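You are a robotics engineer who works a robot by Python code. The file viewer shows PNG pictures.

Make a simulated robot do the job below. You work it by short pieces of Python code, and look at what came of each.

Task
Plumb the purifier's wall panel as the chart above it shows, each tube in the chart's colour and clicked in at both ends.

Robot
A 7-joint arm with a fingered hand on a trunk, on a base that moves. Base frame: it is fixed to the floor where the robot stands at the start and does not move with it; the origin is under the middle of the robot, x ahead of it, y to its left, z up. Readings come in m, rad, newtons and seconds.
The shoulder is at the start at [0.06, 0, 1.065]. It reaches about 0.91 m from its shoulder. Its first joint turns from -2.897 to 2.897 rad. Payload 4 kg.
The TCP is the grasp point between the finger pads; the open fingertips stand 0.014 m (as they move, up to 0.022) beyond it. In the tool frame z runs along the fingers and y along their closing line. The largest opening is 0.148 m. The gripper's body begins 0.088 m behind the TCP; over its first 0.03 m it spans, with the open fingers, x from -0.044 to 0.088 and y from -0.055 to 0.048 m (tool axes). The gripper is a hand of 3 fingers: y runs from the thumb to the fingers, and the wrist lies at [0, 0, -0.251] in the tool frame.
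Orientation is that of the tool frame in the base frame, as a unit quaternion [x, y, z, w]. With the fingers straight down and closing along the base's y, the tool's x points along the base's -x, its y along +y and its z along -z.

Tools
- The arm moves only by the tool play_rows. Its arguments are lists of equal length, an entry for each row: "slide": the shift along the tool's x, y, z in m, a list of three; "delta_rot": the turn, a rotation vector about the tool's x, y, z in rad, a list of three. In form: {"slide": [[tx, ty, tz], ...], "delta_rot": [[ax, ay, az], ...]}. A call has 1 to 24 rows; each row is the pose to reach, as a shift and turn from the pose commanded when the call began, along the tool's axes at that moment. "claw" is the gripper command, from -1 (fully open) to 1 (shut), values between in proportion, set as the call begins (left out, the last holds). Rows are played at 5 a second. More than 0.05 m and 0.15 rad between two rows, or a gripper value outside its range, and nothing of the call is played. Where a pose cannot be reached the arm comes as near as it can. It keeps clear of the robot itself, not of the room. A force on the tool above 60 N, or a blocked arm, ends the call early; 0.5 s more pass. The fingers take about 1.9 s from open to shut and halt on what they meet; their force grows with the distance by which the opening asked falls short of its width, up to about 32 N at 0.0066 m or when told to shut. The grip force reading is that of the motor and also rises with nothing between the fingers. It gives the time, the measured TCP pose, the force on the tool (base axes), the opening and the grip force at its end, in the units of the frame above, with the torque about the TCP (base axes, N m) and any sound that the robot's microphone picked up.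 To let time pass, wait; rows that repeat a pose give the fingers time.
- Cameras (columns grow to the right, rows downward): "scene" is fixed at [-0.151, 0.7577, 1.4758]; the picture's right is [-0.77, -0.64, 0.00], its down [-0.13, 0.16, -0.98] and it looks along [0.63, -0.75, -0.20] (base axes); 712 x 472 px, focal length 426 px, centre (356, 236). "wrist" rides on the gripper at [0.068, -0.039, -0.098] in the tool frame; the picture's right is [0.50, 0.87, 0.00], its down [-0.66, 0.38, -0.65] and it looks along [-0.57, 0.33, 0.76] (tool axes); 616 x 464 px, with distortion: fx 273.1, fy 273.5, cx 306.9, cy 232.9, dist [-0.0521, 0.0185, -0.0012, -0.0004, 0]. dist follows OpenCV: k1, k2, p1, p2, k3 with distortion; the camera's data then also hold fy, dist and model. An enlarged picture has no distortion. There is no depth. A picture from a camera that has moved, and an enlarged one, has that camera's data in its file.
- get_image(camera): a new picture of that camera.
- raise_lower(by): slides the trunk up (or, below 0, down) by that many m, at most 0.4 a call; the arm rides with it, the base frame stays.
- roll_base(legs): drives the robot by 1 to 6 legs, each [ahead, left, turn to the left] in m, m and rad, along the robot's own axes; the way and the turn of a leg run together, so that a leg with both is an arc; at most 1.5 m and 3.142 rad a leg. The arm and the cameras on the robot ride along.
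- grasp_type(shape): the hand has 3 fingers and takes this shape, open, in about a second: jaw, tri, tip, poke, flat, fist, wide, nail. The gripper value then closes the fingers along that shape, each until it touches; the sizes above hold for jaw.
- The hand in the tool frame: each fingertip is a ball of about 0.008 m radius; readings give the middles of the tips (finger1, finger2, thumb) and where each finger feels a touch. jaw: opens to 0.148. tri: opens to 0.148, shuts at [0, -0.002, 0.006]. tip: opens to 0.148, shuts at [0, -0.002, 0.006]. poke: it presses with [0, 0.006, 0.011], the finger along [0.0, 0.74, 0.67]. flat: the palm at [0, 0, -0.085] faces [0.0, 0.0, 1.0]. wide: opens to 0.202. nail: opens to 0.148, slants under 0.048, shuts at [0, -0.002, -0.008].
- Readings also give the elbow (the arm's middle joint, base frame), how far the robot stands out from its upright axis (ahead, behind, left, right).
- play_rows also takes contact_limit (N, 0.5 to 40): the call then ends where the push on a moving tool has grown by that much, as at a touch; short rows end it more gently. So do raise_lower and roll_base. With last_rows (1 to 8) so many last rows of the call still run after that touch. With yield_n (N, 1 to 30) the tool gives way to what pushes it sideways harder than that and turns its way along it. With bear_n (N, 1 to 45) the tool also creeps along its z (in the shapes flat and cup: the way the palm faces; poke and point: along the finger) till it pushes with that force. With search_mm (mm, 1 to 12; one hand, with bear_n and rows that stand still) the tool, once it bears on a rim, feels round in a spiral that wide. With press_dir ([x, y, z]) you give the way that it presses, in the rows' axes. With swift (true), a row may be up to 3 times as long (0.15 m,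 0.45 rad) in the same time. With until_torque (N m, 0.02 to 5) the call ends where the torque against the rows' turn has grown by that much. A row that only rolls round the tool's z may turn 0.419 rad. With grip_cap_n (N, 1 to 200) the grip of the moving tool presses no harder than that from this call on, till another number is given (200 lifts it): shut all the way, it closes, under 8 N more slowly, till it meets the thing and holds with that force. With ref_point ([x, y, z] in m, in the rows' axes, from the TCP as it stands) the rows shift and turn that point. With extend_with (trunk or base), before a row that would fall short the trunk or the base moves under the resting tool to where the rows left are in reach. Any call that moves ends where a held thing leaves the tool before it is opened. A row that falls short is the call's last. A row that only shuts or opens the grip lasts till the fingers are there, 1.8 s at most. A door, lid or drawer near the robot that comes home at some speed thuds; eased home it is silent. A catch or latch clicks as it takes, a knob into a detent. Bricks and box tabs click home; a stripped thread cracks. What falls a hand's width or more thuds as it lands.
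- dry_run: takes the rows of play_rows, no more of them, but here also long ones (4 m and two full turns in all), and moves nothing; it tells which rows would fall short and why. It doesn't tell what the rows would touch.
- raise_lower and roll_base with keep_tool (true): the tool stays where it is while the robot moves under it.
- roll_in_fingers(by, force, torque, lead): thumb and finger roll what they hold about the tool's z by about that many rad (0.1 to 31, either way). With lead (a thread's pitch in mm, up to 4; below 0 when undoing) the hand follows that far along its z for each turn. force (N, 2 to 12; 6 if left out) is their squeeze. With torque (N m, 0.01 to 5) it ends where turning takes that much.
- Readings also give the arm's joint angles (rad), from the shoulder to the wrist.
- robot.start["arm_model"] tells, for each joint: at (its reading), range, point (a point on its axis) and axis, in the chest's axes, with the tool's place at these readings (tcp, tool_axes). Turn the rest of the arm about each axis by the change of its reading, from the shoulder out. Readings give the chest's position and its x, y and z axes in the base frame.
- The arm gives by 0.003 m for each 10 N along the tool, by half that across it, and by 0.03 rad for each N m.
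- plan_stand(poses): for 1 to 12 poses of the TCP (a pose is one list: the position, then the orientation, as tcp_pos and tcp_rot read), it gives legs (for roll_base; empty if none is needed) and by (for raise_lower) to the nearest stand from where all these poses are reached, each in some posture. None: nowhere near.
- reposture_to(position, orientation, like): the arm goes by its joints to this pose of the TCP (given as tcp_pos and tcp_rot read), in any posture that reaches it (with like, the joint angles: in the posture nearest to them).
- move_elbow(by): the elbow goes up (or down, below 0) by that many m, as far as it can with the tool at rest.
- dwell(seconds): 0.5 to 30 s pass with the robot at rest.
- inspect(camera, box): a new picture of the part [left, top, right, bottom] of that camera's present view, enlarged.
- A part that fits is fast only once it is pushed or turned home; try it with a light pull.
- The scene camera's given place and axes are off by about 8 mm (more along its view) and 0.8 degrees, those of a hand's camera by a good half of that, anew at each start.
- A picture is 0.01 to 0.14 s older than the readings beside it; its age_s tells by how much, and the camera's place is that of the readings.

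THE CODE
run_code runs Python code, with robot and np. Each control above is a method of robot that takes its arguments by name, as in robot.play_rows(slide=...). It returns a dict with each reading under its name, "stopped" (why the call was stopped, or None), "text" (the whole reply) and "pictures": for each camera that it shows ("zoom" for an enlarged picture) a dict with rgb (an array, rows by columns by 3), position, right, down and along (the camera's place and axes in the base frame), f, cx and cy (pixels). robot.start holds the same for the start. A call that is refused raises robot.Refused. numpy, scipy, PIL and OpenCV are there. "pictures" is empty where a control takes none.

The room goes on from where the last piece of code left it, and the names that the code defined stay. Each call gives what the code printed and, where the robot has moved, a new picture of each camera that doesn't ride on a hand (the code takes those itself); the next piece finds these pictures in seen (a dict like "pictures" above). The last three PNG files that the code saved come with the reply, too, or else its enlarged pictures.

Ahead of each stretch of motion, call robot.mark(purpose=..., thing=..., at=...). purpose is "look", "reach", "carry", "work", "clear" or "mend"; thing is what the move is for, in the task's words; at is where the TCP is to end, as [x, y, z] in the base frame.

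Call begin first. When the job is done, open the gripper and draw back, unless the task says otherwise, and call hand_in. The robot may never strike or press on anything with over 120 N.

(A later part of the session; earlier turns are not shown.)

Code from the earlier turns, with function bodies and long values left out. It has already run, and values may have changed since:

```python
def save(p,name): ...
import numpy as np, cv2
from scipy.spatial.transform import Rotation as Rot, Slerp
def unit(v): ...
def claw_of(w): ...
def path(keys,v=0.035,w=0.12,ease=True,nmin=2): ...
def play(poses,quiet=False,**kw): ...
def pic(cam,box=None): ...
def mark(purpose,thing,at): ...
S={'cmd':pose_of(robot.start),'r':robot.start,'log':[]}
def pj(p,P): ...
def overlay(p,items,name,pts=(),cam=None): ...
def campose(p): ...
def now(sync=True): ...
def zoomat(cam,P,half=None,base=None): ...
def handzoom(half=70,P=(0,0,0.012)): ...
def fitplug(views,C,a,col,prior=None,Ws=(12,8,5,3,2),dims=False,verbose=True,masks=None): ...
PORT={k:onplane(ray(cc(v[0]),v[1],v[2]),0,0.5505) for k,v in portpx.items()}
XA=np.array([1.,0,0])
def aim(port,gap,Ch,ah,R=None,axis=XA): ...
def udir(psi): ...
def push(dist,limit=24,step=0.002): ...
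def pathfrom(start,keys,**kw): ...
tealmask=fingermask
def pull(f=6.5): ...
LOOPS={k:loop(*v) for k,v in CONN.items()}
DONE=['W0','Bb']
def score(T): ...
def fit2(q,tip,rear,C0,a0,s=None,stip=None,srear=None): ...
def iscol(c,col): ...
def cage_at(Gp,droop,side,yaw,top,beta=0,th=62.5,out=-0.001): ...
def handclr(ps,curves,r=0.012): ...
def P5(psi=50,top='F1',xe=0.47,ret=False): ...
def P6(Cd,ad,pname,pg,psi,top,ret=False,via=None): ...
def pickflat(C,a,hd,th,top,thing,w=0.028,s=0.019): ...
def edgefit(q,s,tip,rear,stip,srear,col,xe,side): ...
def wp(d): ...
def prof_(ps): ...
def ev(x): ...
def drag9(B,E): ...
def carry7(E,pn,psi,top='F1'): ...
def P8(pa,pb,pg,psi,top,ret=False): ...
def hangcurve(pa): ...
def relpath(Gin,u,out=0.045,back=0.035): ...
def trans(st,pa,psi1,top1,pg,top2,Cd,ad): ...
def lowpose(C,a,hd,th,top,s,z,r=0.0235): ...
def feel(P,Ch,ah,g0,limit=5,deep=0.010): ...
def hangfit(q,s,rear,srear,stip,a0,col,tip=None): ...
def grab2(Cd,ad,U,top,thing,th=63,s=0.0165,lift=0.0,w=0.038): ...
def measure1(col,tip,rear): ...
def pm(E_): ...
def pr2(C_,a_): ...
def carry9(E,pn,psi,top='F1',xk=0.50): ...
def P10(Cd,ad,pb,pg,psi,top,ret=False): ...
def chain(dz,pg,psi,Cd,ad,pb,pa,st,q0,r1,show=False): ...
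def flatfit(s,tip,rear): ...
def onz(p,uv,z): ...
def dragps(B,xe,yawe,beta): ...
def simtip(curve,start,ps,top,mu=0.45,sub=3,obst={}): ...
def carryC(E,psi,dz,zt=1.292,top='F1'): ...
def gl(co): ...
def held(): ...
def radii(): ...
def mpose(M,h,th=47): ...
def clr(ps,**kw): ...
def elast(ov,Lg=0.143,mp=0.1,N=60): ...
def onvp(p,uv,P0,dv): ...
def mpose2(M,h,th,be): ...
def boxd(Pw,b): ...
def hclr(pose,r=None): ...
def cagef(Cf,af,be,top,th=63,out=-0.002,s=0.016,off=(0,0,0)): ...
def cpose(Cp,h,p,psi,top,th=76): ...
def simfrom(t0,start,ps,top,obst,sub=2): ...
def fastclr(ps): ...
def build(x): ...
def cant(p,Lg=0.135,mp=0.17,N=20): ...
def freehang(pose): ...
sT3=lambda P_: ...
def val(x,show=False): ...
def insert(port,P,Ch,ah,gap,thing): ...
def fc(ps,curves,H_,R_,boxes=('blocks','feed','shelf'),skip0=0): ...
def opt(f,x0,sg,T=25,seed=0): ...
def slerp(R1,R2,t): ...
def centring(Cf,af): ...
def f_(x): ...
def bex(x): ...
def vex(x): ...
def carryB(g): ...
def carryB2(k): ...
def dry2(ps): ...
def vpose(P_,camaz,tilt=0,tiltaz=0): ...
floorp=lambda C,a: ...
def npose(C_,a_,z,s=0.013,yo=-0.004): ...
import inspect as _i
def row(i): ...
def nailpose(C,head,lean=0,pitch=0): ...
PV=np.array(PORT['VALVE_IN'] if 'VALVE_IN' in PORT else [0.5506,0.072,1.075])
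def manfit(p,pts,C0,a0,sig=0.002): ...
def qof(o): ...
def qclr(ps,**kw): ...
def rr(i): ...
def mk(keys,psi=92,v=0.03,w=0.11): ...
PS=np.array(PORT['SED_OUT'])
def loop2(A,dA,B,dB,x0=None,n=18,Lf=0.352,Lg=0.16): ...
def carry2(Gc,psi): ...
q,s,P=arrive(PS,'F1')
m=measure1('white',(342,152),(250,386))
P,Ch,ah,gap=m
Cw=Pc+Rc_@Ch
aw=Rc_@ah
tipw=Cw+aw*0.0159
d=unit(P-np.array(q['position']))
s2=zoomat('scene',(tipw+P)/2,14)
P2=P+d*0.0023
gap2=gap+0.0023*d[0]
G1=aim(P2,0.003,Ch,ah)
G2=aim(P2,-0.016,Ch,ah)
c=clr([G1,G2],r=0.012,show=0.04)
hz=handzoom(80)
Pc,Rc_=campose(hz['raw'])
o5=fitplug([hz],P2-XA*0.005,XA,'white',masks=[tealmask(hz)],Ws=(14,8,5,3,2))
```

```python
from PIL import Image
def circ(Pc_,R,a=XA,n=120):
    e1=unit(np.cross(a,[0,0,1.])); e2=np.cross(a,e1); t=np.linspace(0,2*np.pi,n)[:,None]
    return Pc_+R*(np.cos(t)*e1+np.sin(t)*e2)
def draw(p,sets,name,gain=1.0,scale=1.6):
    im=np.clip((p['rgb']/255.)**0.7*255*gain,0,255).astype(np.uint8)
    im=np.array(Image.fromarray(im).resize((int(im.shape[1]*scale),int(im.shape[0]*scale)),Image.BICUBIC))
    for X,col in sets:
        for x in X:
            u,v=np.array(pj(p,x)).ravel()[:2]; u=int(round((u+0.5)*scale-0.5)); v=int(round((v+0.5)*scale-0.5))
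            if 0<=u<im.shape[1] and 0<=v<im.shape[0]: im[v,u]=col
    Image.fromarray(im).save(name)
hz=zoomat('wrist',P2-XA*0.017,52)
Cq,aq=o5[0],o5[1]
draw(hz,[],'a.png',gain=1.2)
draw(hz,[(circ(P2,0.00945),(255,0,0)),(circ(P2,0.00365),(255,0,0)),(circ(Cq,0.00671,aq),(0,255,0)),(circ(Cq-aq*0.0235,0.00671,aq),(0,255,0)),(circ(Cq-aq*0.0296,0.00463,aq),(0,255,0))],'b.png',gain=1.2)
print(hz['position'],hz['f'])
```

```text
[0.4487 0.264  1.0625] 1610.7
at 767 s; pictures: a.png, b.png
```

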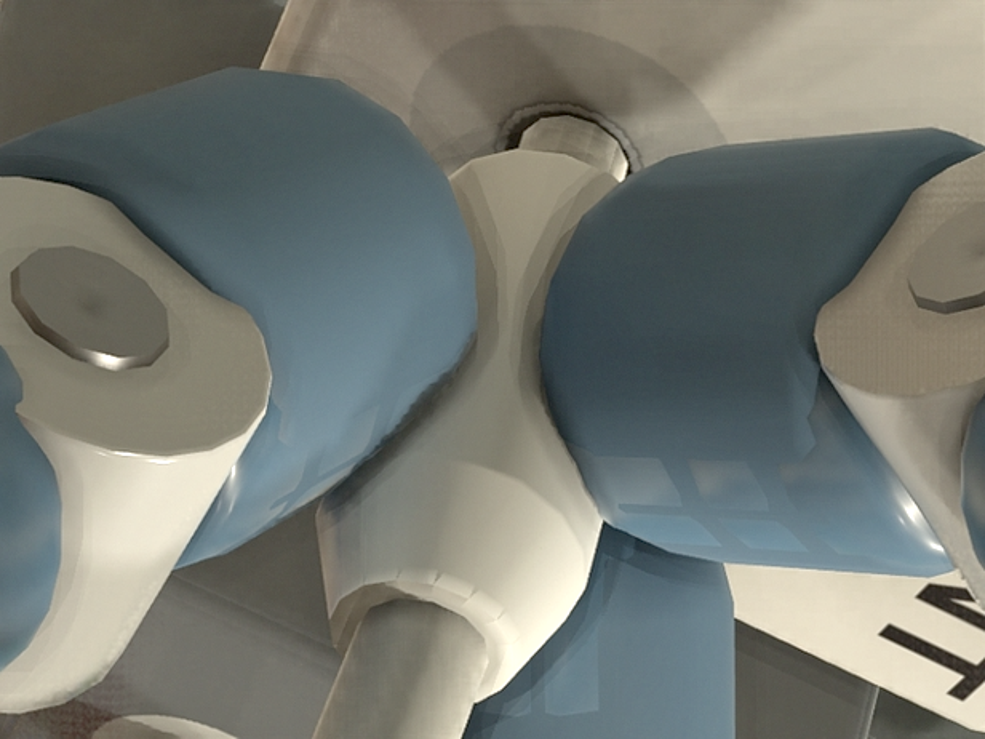

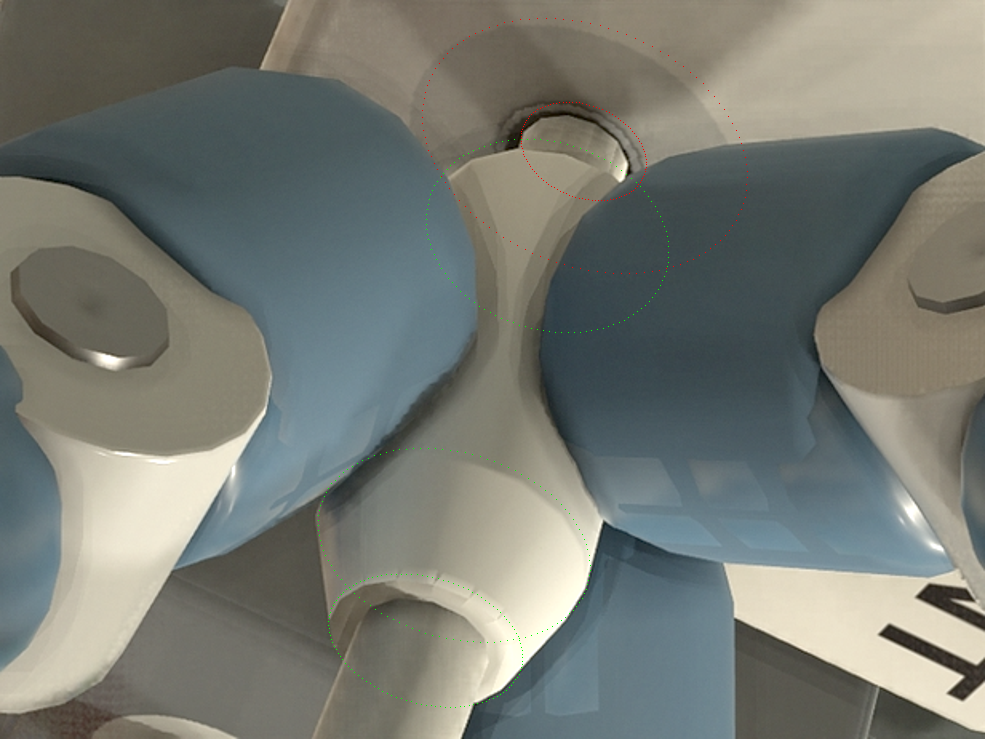

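```python
Pm=np.array([0.5505,0.1594,1.0746])
P_,R_=S['cmd']
dR=Rot.from_rotvec(np.cross(aq,XA)/np.linalg.norm(np.cross(aq,XA))*np.arccos(aq@XA)*0.92)
Pn=Pm+dR.apply(P_-Pm)+[-0.001,0,0]; Rn=dR.as_matrix()@R_
print((Pn-P_)*1000)
rot=path([(Pn,Rn)],v=0.004,w=0.04,nmin=3)
clr(rot+[(Pn+XA*0.008,Rn)],r=0.012,show=0.04)
mark('work','white tube at SEDIMENT OUT',Pn+XA*0.008)
play(rot,contact_limit=8)
print(radii())
hz=zoomat('wrist',P2-XA*0.017,60); 
o6=fitplug([hz],Pm-XA*0.0068,XA,'white',masks=[tealmask(hz)],Ws=(14,8,5,3,2)); overlay(hz,[(o6[0],o6[1])],'a.png')
```

```text
[-1.422  -2.9191 -0.9193]
n 4 q end [-0.83  0.14 -0.16  1.75 -1.69  0.85  1.98] err 0.0001 lim 0.80@j4 |q6|min 0.85 dq 0.05 | blocks 4@3 F1
t 768.1 stop None | p [0.5253 0.1607 1.0789] dcmd mm [2.8 0.2 0.5] deg [0.03 0.3  0.07] | F [-3.8, 0.1, -1.4] M [0.03, 0.03, -0.06] | w 0.0142 gf 21.4 | q [-0.831, 0.131, -0.15, 1.758, -1.681, 0.857, 1.967]
    {'touch': [[0.0029, 0.0006, 0.0051], [-0.0069, 0.0019, 0.0029], [0.0005, -0.0095, 0.0039]], "joints allow a turn about the tool's z of": [1.047, -4.887]}
[ 8.3 12.2 13.8]
C [0.5455 0.1595 1.0745] a [ 0.9998  0.015  -0.0154] n [60] med res [0.52]
at 768 s; pictures: scene, a.png
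```

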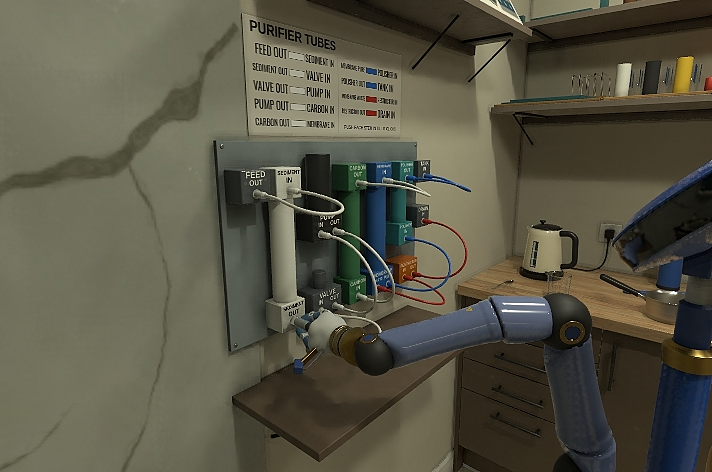

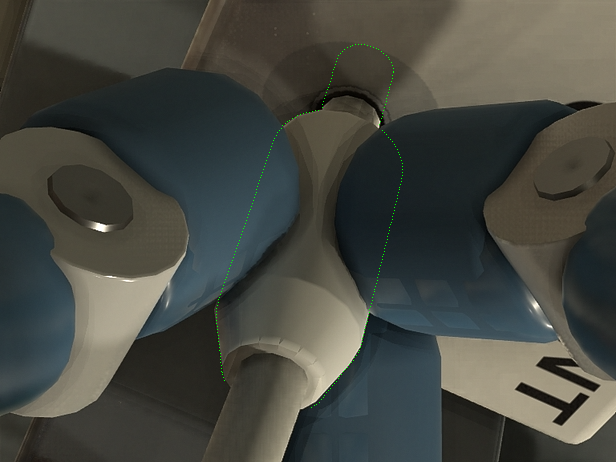

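```python
mark('work','white tube at SEDIMENT OUT',S['cmd'][0]+XA*0.008)
push(0.0135,limit=24)
print(radii(), S['r'].get('heard'))
snap='snap' in str(S['r'].get('heard')) or 'snap' in S['r']['text']
if snap:
    pull()
now()
hz=zoomat('wrist',P2-XA*0.017,60); save(hz,'a.png'); s=zoomat('scene',PS-XA*0.02,45); save(s,'b.png')
```

```text
t 769.7 stop None | p [0.5321 0.161  1.0788] dcmd mm [-3.9  0.5  0.4] deg [0.03 0.3  0.07] | F [-19.1, -0.8, -1.4] M [-0.01, 0.08, -0.1] | w 0.0144 gf 20.7 | q [-0.819, 0.152, -0.154, 1.733, -1.677, 0.84, 1.963]
    {'touch': [[0.0025, 0.0011, 0.0054], [-0.0072, 0.0013, 0.0039], [-0.0001, -0.0087, 0.0038]], "joints allow a turn about the tool's z of": [1.047, -4.887], 'heard': 'snap'}
[ 7.3 11.2 13.8] snap
t 771.0 stop None | p [0.5298 0.1598 1.0781] dcmd mm [ 8.1 -0.7 -0.3] deg [0.03 0.18 0.18] | F [6.7, 0.9, 1.7] M [0.0, -0.09, -0.03] | w 0.0119 gf 20.6 | q [-0.824, 0.138, -0.15, 1.752, -1.689, 0.848, 1.974]
    {'mean force': [6.64, 0.78, 0.82], 'touch': [[0.0028, 0.0013, 0.0051], [-0.0069, 0.002, 0.0042], [-0.0002, -0.0077, 0.0053]], "joints allow a turn about the tool's z of": [1.047, -4.887]}
   moved back mm 2.3
cam-pose [0.529  0.16   1.0783] vs cmd mm [ 7.3 -0.5 -0. ] deg [0.   0.07 0.11] vs read [-0.8  0.2  0.2] tips [[0.0055, 0.005, 0.0036], [-0.0101, 0.0053, 0.0038], [0.0001, -0.0129, 0.0049]]
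at 771 s; pictures: scene, a.png, b.png
```

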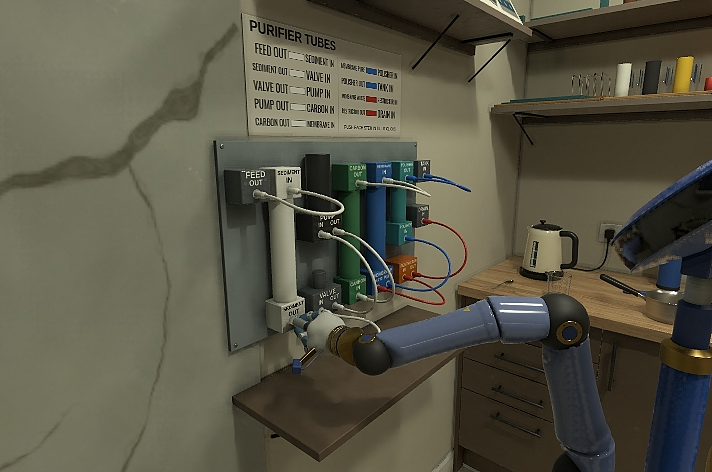

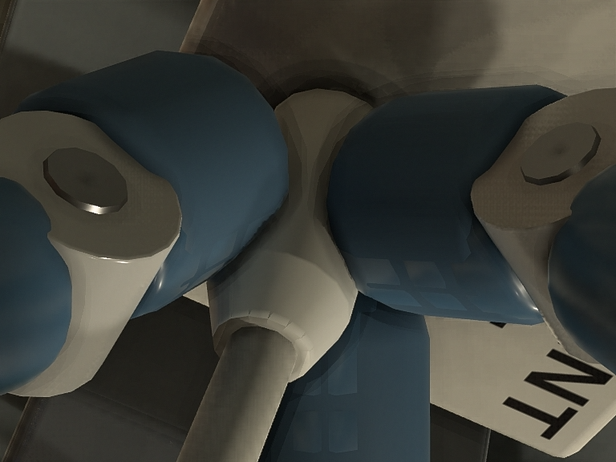

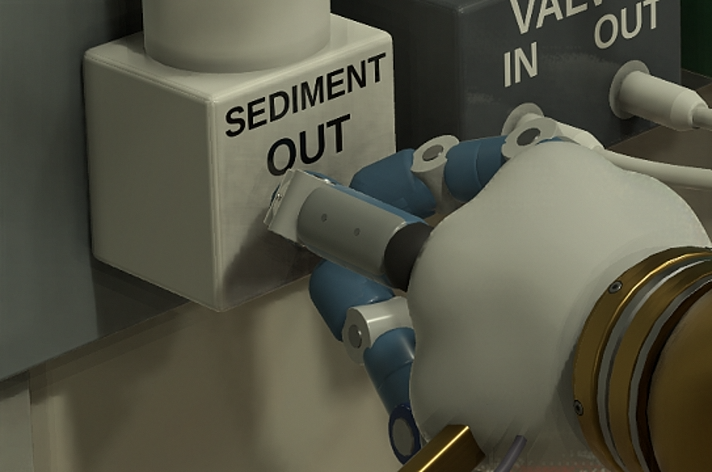

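```python
LOOPS['Wb']=np.vstack([PV,loop2(PV-XA*0.0296,-XA,PS-XA*0.0296,XA),PS]); print(np.round(LOOPS['Wb'][::3],3).tolist())
P_,R_=S['cmd']; Pr=(P_+[0.0065,0,0],R_); u=udir(66)
k1=[(Pr[0]+u*0.03+[-0.012,0,0],R_),(Pr[0]+u*0.07+[-0.045,0,0],R_),(Pr[0]+u*0.095+[-0.12,0,0],R_)]
p1=[Pr,Pr]+pathfrom(Pr,k1,v=0.025)
Rf=Rot.from_rotvec([0,np.radians(28),0]).as_matrix()@R_
Fin=(np.array([0.235,0.25,1.04]),Rf)
p2=pathfrom(p1[-1],[(np.array([0.31,0.265,1.11]),slerp(R_,Rf,0.4)),Fin],v=0.03,w=0.1)
if 'Wb' not in DONE: DONE.append('Wb')
c1=clr(p1[4:],r=0.029,show=0.04); c2=clr(p1[-1:]+p2,r=0.082,show=0.05)
ok=c1['err']<0.001 and c2['err']<0.001 and min([v for k_,v in c2.items() if k_!='err']+[99])>5 and min([v for k_,v in c1.items() if k_!='err']+[99])>0 and dry2(p1+p2)
print(ok,len(p1),len(p2))
if ok:
    mark('clear','white tube at SEDIMENT OUT',Fin[0])
    play(p1,claw=claw_of(0.042))
    if S['r']['stopped'] is None: play(p2,claw=-1)
    save(pic('wrist'),'a.png')
```

```text
[[0.551, 0.072, 1.075], [0.482, 0.067, 1.073], [0.425, 0.064, 1.064], [0.379, 0.096, 1.055], [0.39, 0.15, 1.057], [0.444, 0.167, 1.067], [0.502, 0.16, 1.075]]
n 6 q end [-1.04  0.1   0.01  1.68 -1.53  1.21  1.83] err 0.0001 lim 0.79@j6 |q6|min 0.97 dq 0.06 | blocks 36@0 F2, Wb 31@0 F2
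n 10 q end [-1.21 -0.04  0.19  1.73 -0.98  1.54  1.67] err 0.0000 lim 0.47@j6 |q6|min 1.21 dq 0.08 |
    every row is in reach
True 10 9
t 773.4 stop None | p [0.4104 0.2474 1.1158] dcmd mm [-5.1  0.7 -1.2] deg [0.03 0.1  0.3 ] | F [0.1, -0.5, 0.7] M [-0.01, -0.01, 0.01] | w 0.0413 gf 0.0 | q [-1.03, 0.091, 0.031, 1.688, -1.531, 1.223, 1.826]
    {"joints allow a turn about the tool's z of": [1.047, -4.712]}
t 775.7 stop None | p [0.2317 0.2504 1.041 ] dcmd mm [-3.3  0.4  1. ] deg [ 0.16 -0.   -0.05] | F [-0.5, 0.3, 0.5] M [-0.01, 0.0, 0.01] | w 0.1476 gf 0.0 | q [-1.182, -0.04, 0.229, 1.726, -0.974, 1.55, 1.67]
    {"joints allow a turn about the tool's z of": [1.222, -4.538]}
at 776 s; pictures: scene, a.png
```

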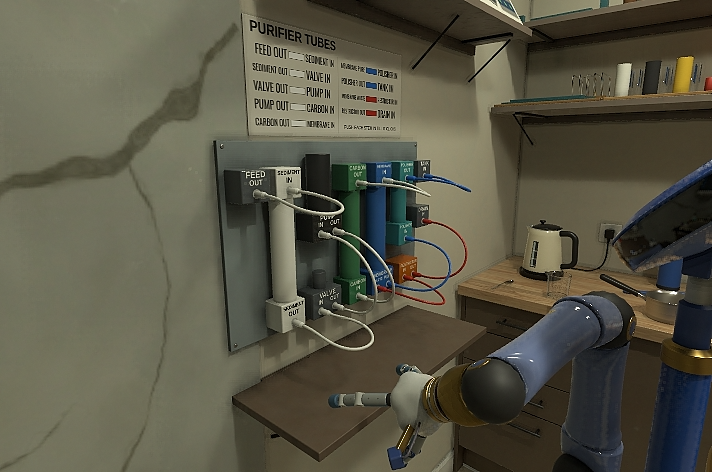

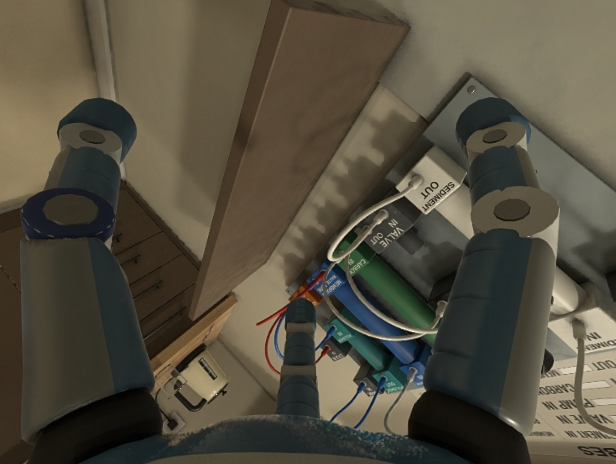

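```python
a=pic('scene',[236,5,416,140]); b=pic('scene',[215,140,490,365]); save(a,'a.png'); save(b,'b.png')
tiles=[]
from PIL import ImageDraw
for n,Pp in PORT.items():
    z=zoomat('scene',np.array(Pp)-XA*0.012,20)
    u_,v_=np.array(pj(z,np.array(Pp)-XA*0.012)).ravel()[:2]
    im=Image.fromarray(z['rgb']); l=int(np.clip(u_-200,0,im.width-400)); t=int(np.clip(v_-190,0,im.height-330))
    im=im.crop((l,t,l+400,t+330)).resize((260,214),Image.LANCZOS); ImageDraw.Draw(im).text((3,200),n,fill=(255,255,0)); tiles.append(np.array(im))
Image.fromarray(np.vstack([np.hstack(tiles[i*6:i*6+6]) for i in range(3)])).save('c.png')
```

```text
at 776 s; pictures: a.png, b.png, c.png
```

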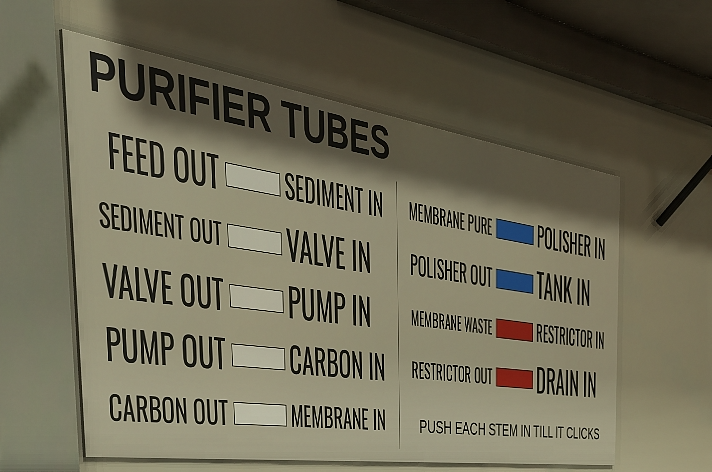

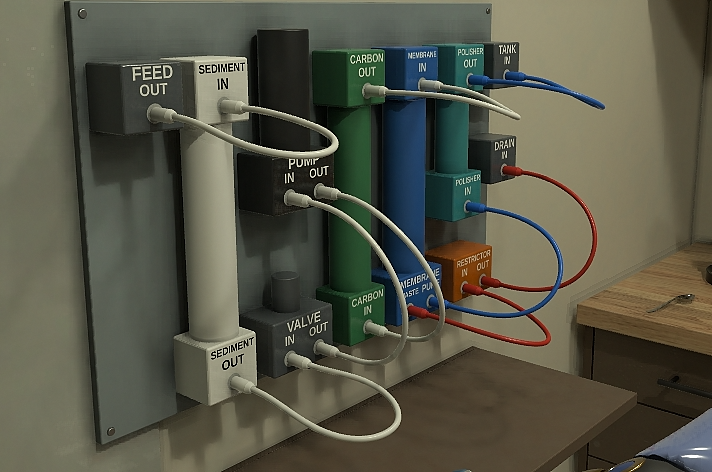

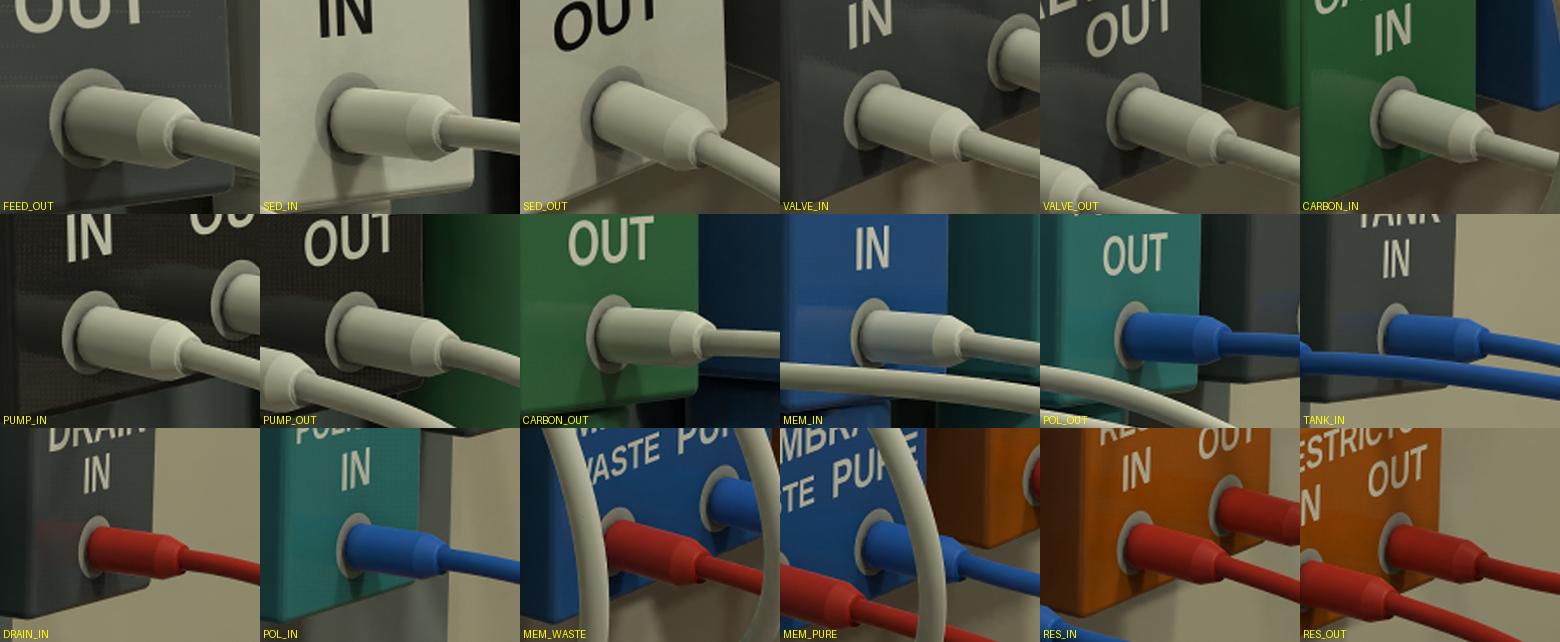

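Request:
hand_in()

```text
Handed in.
```

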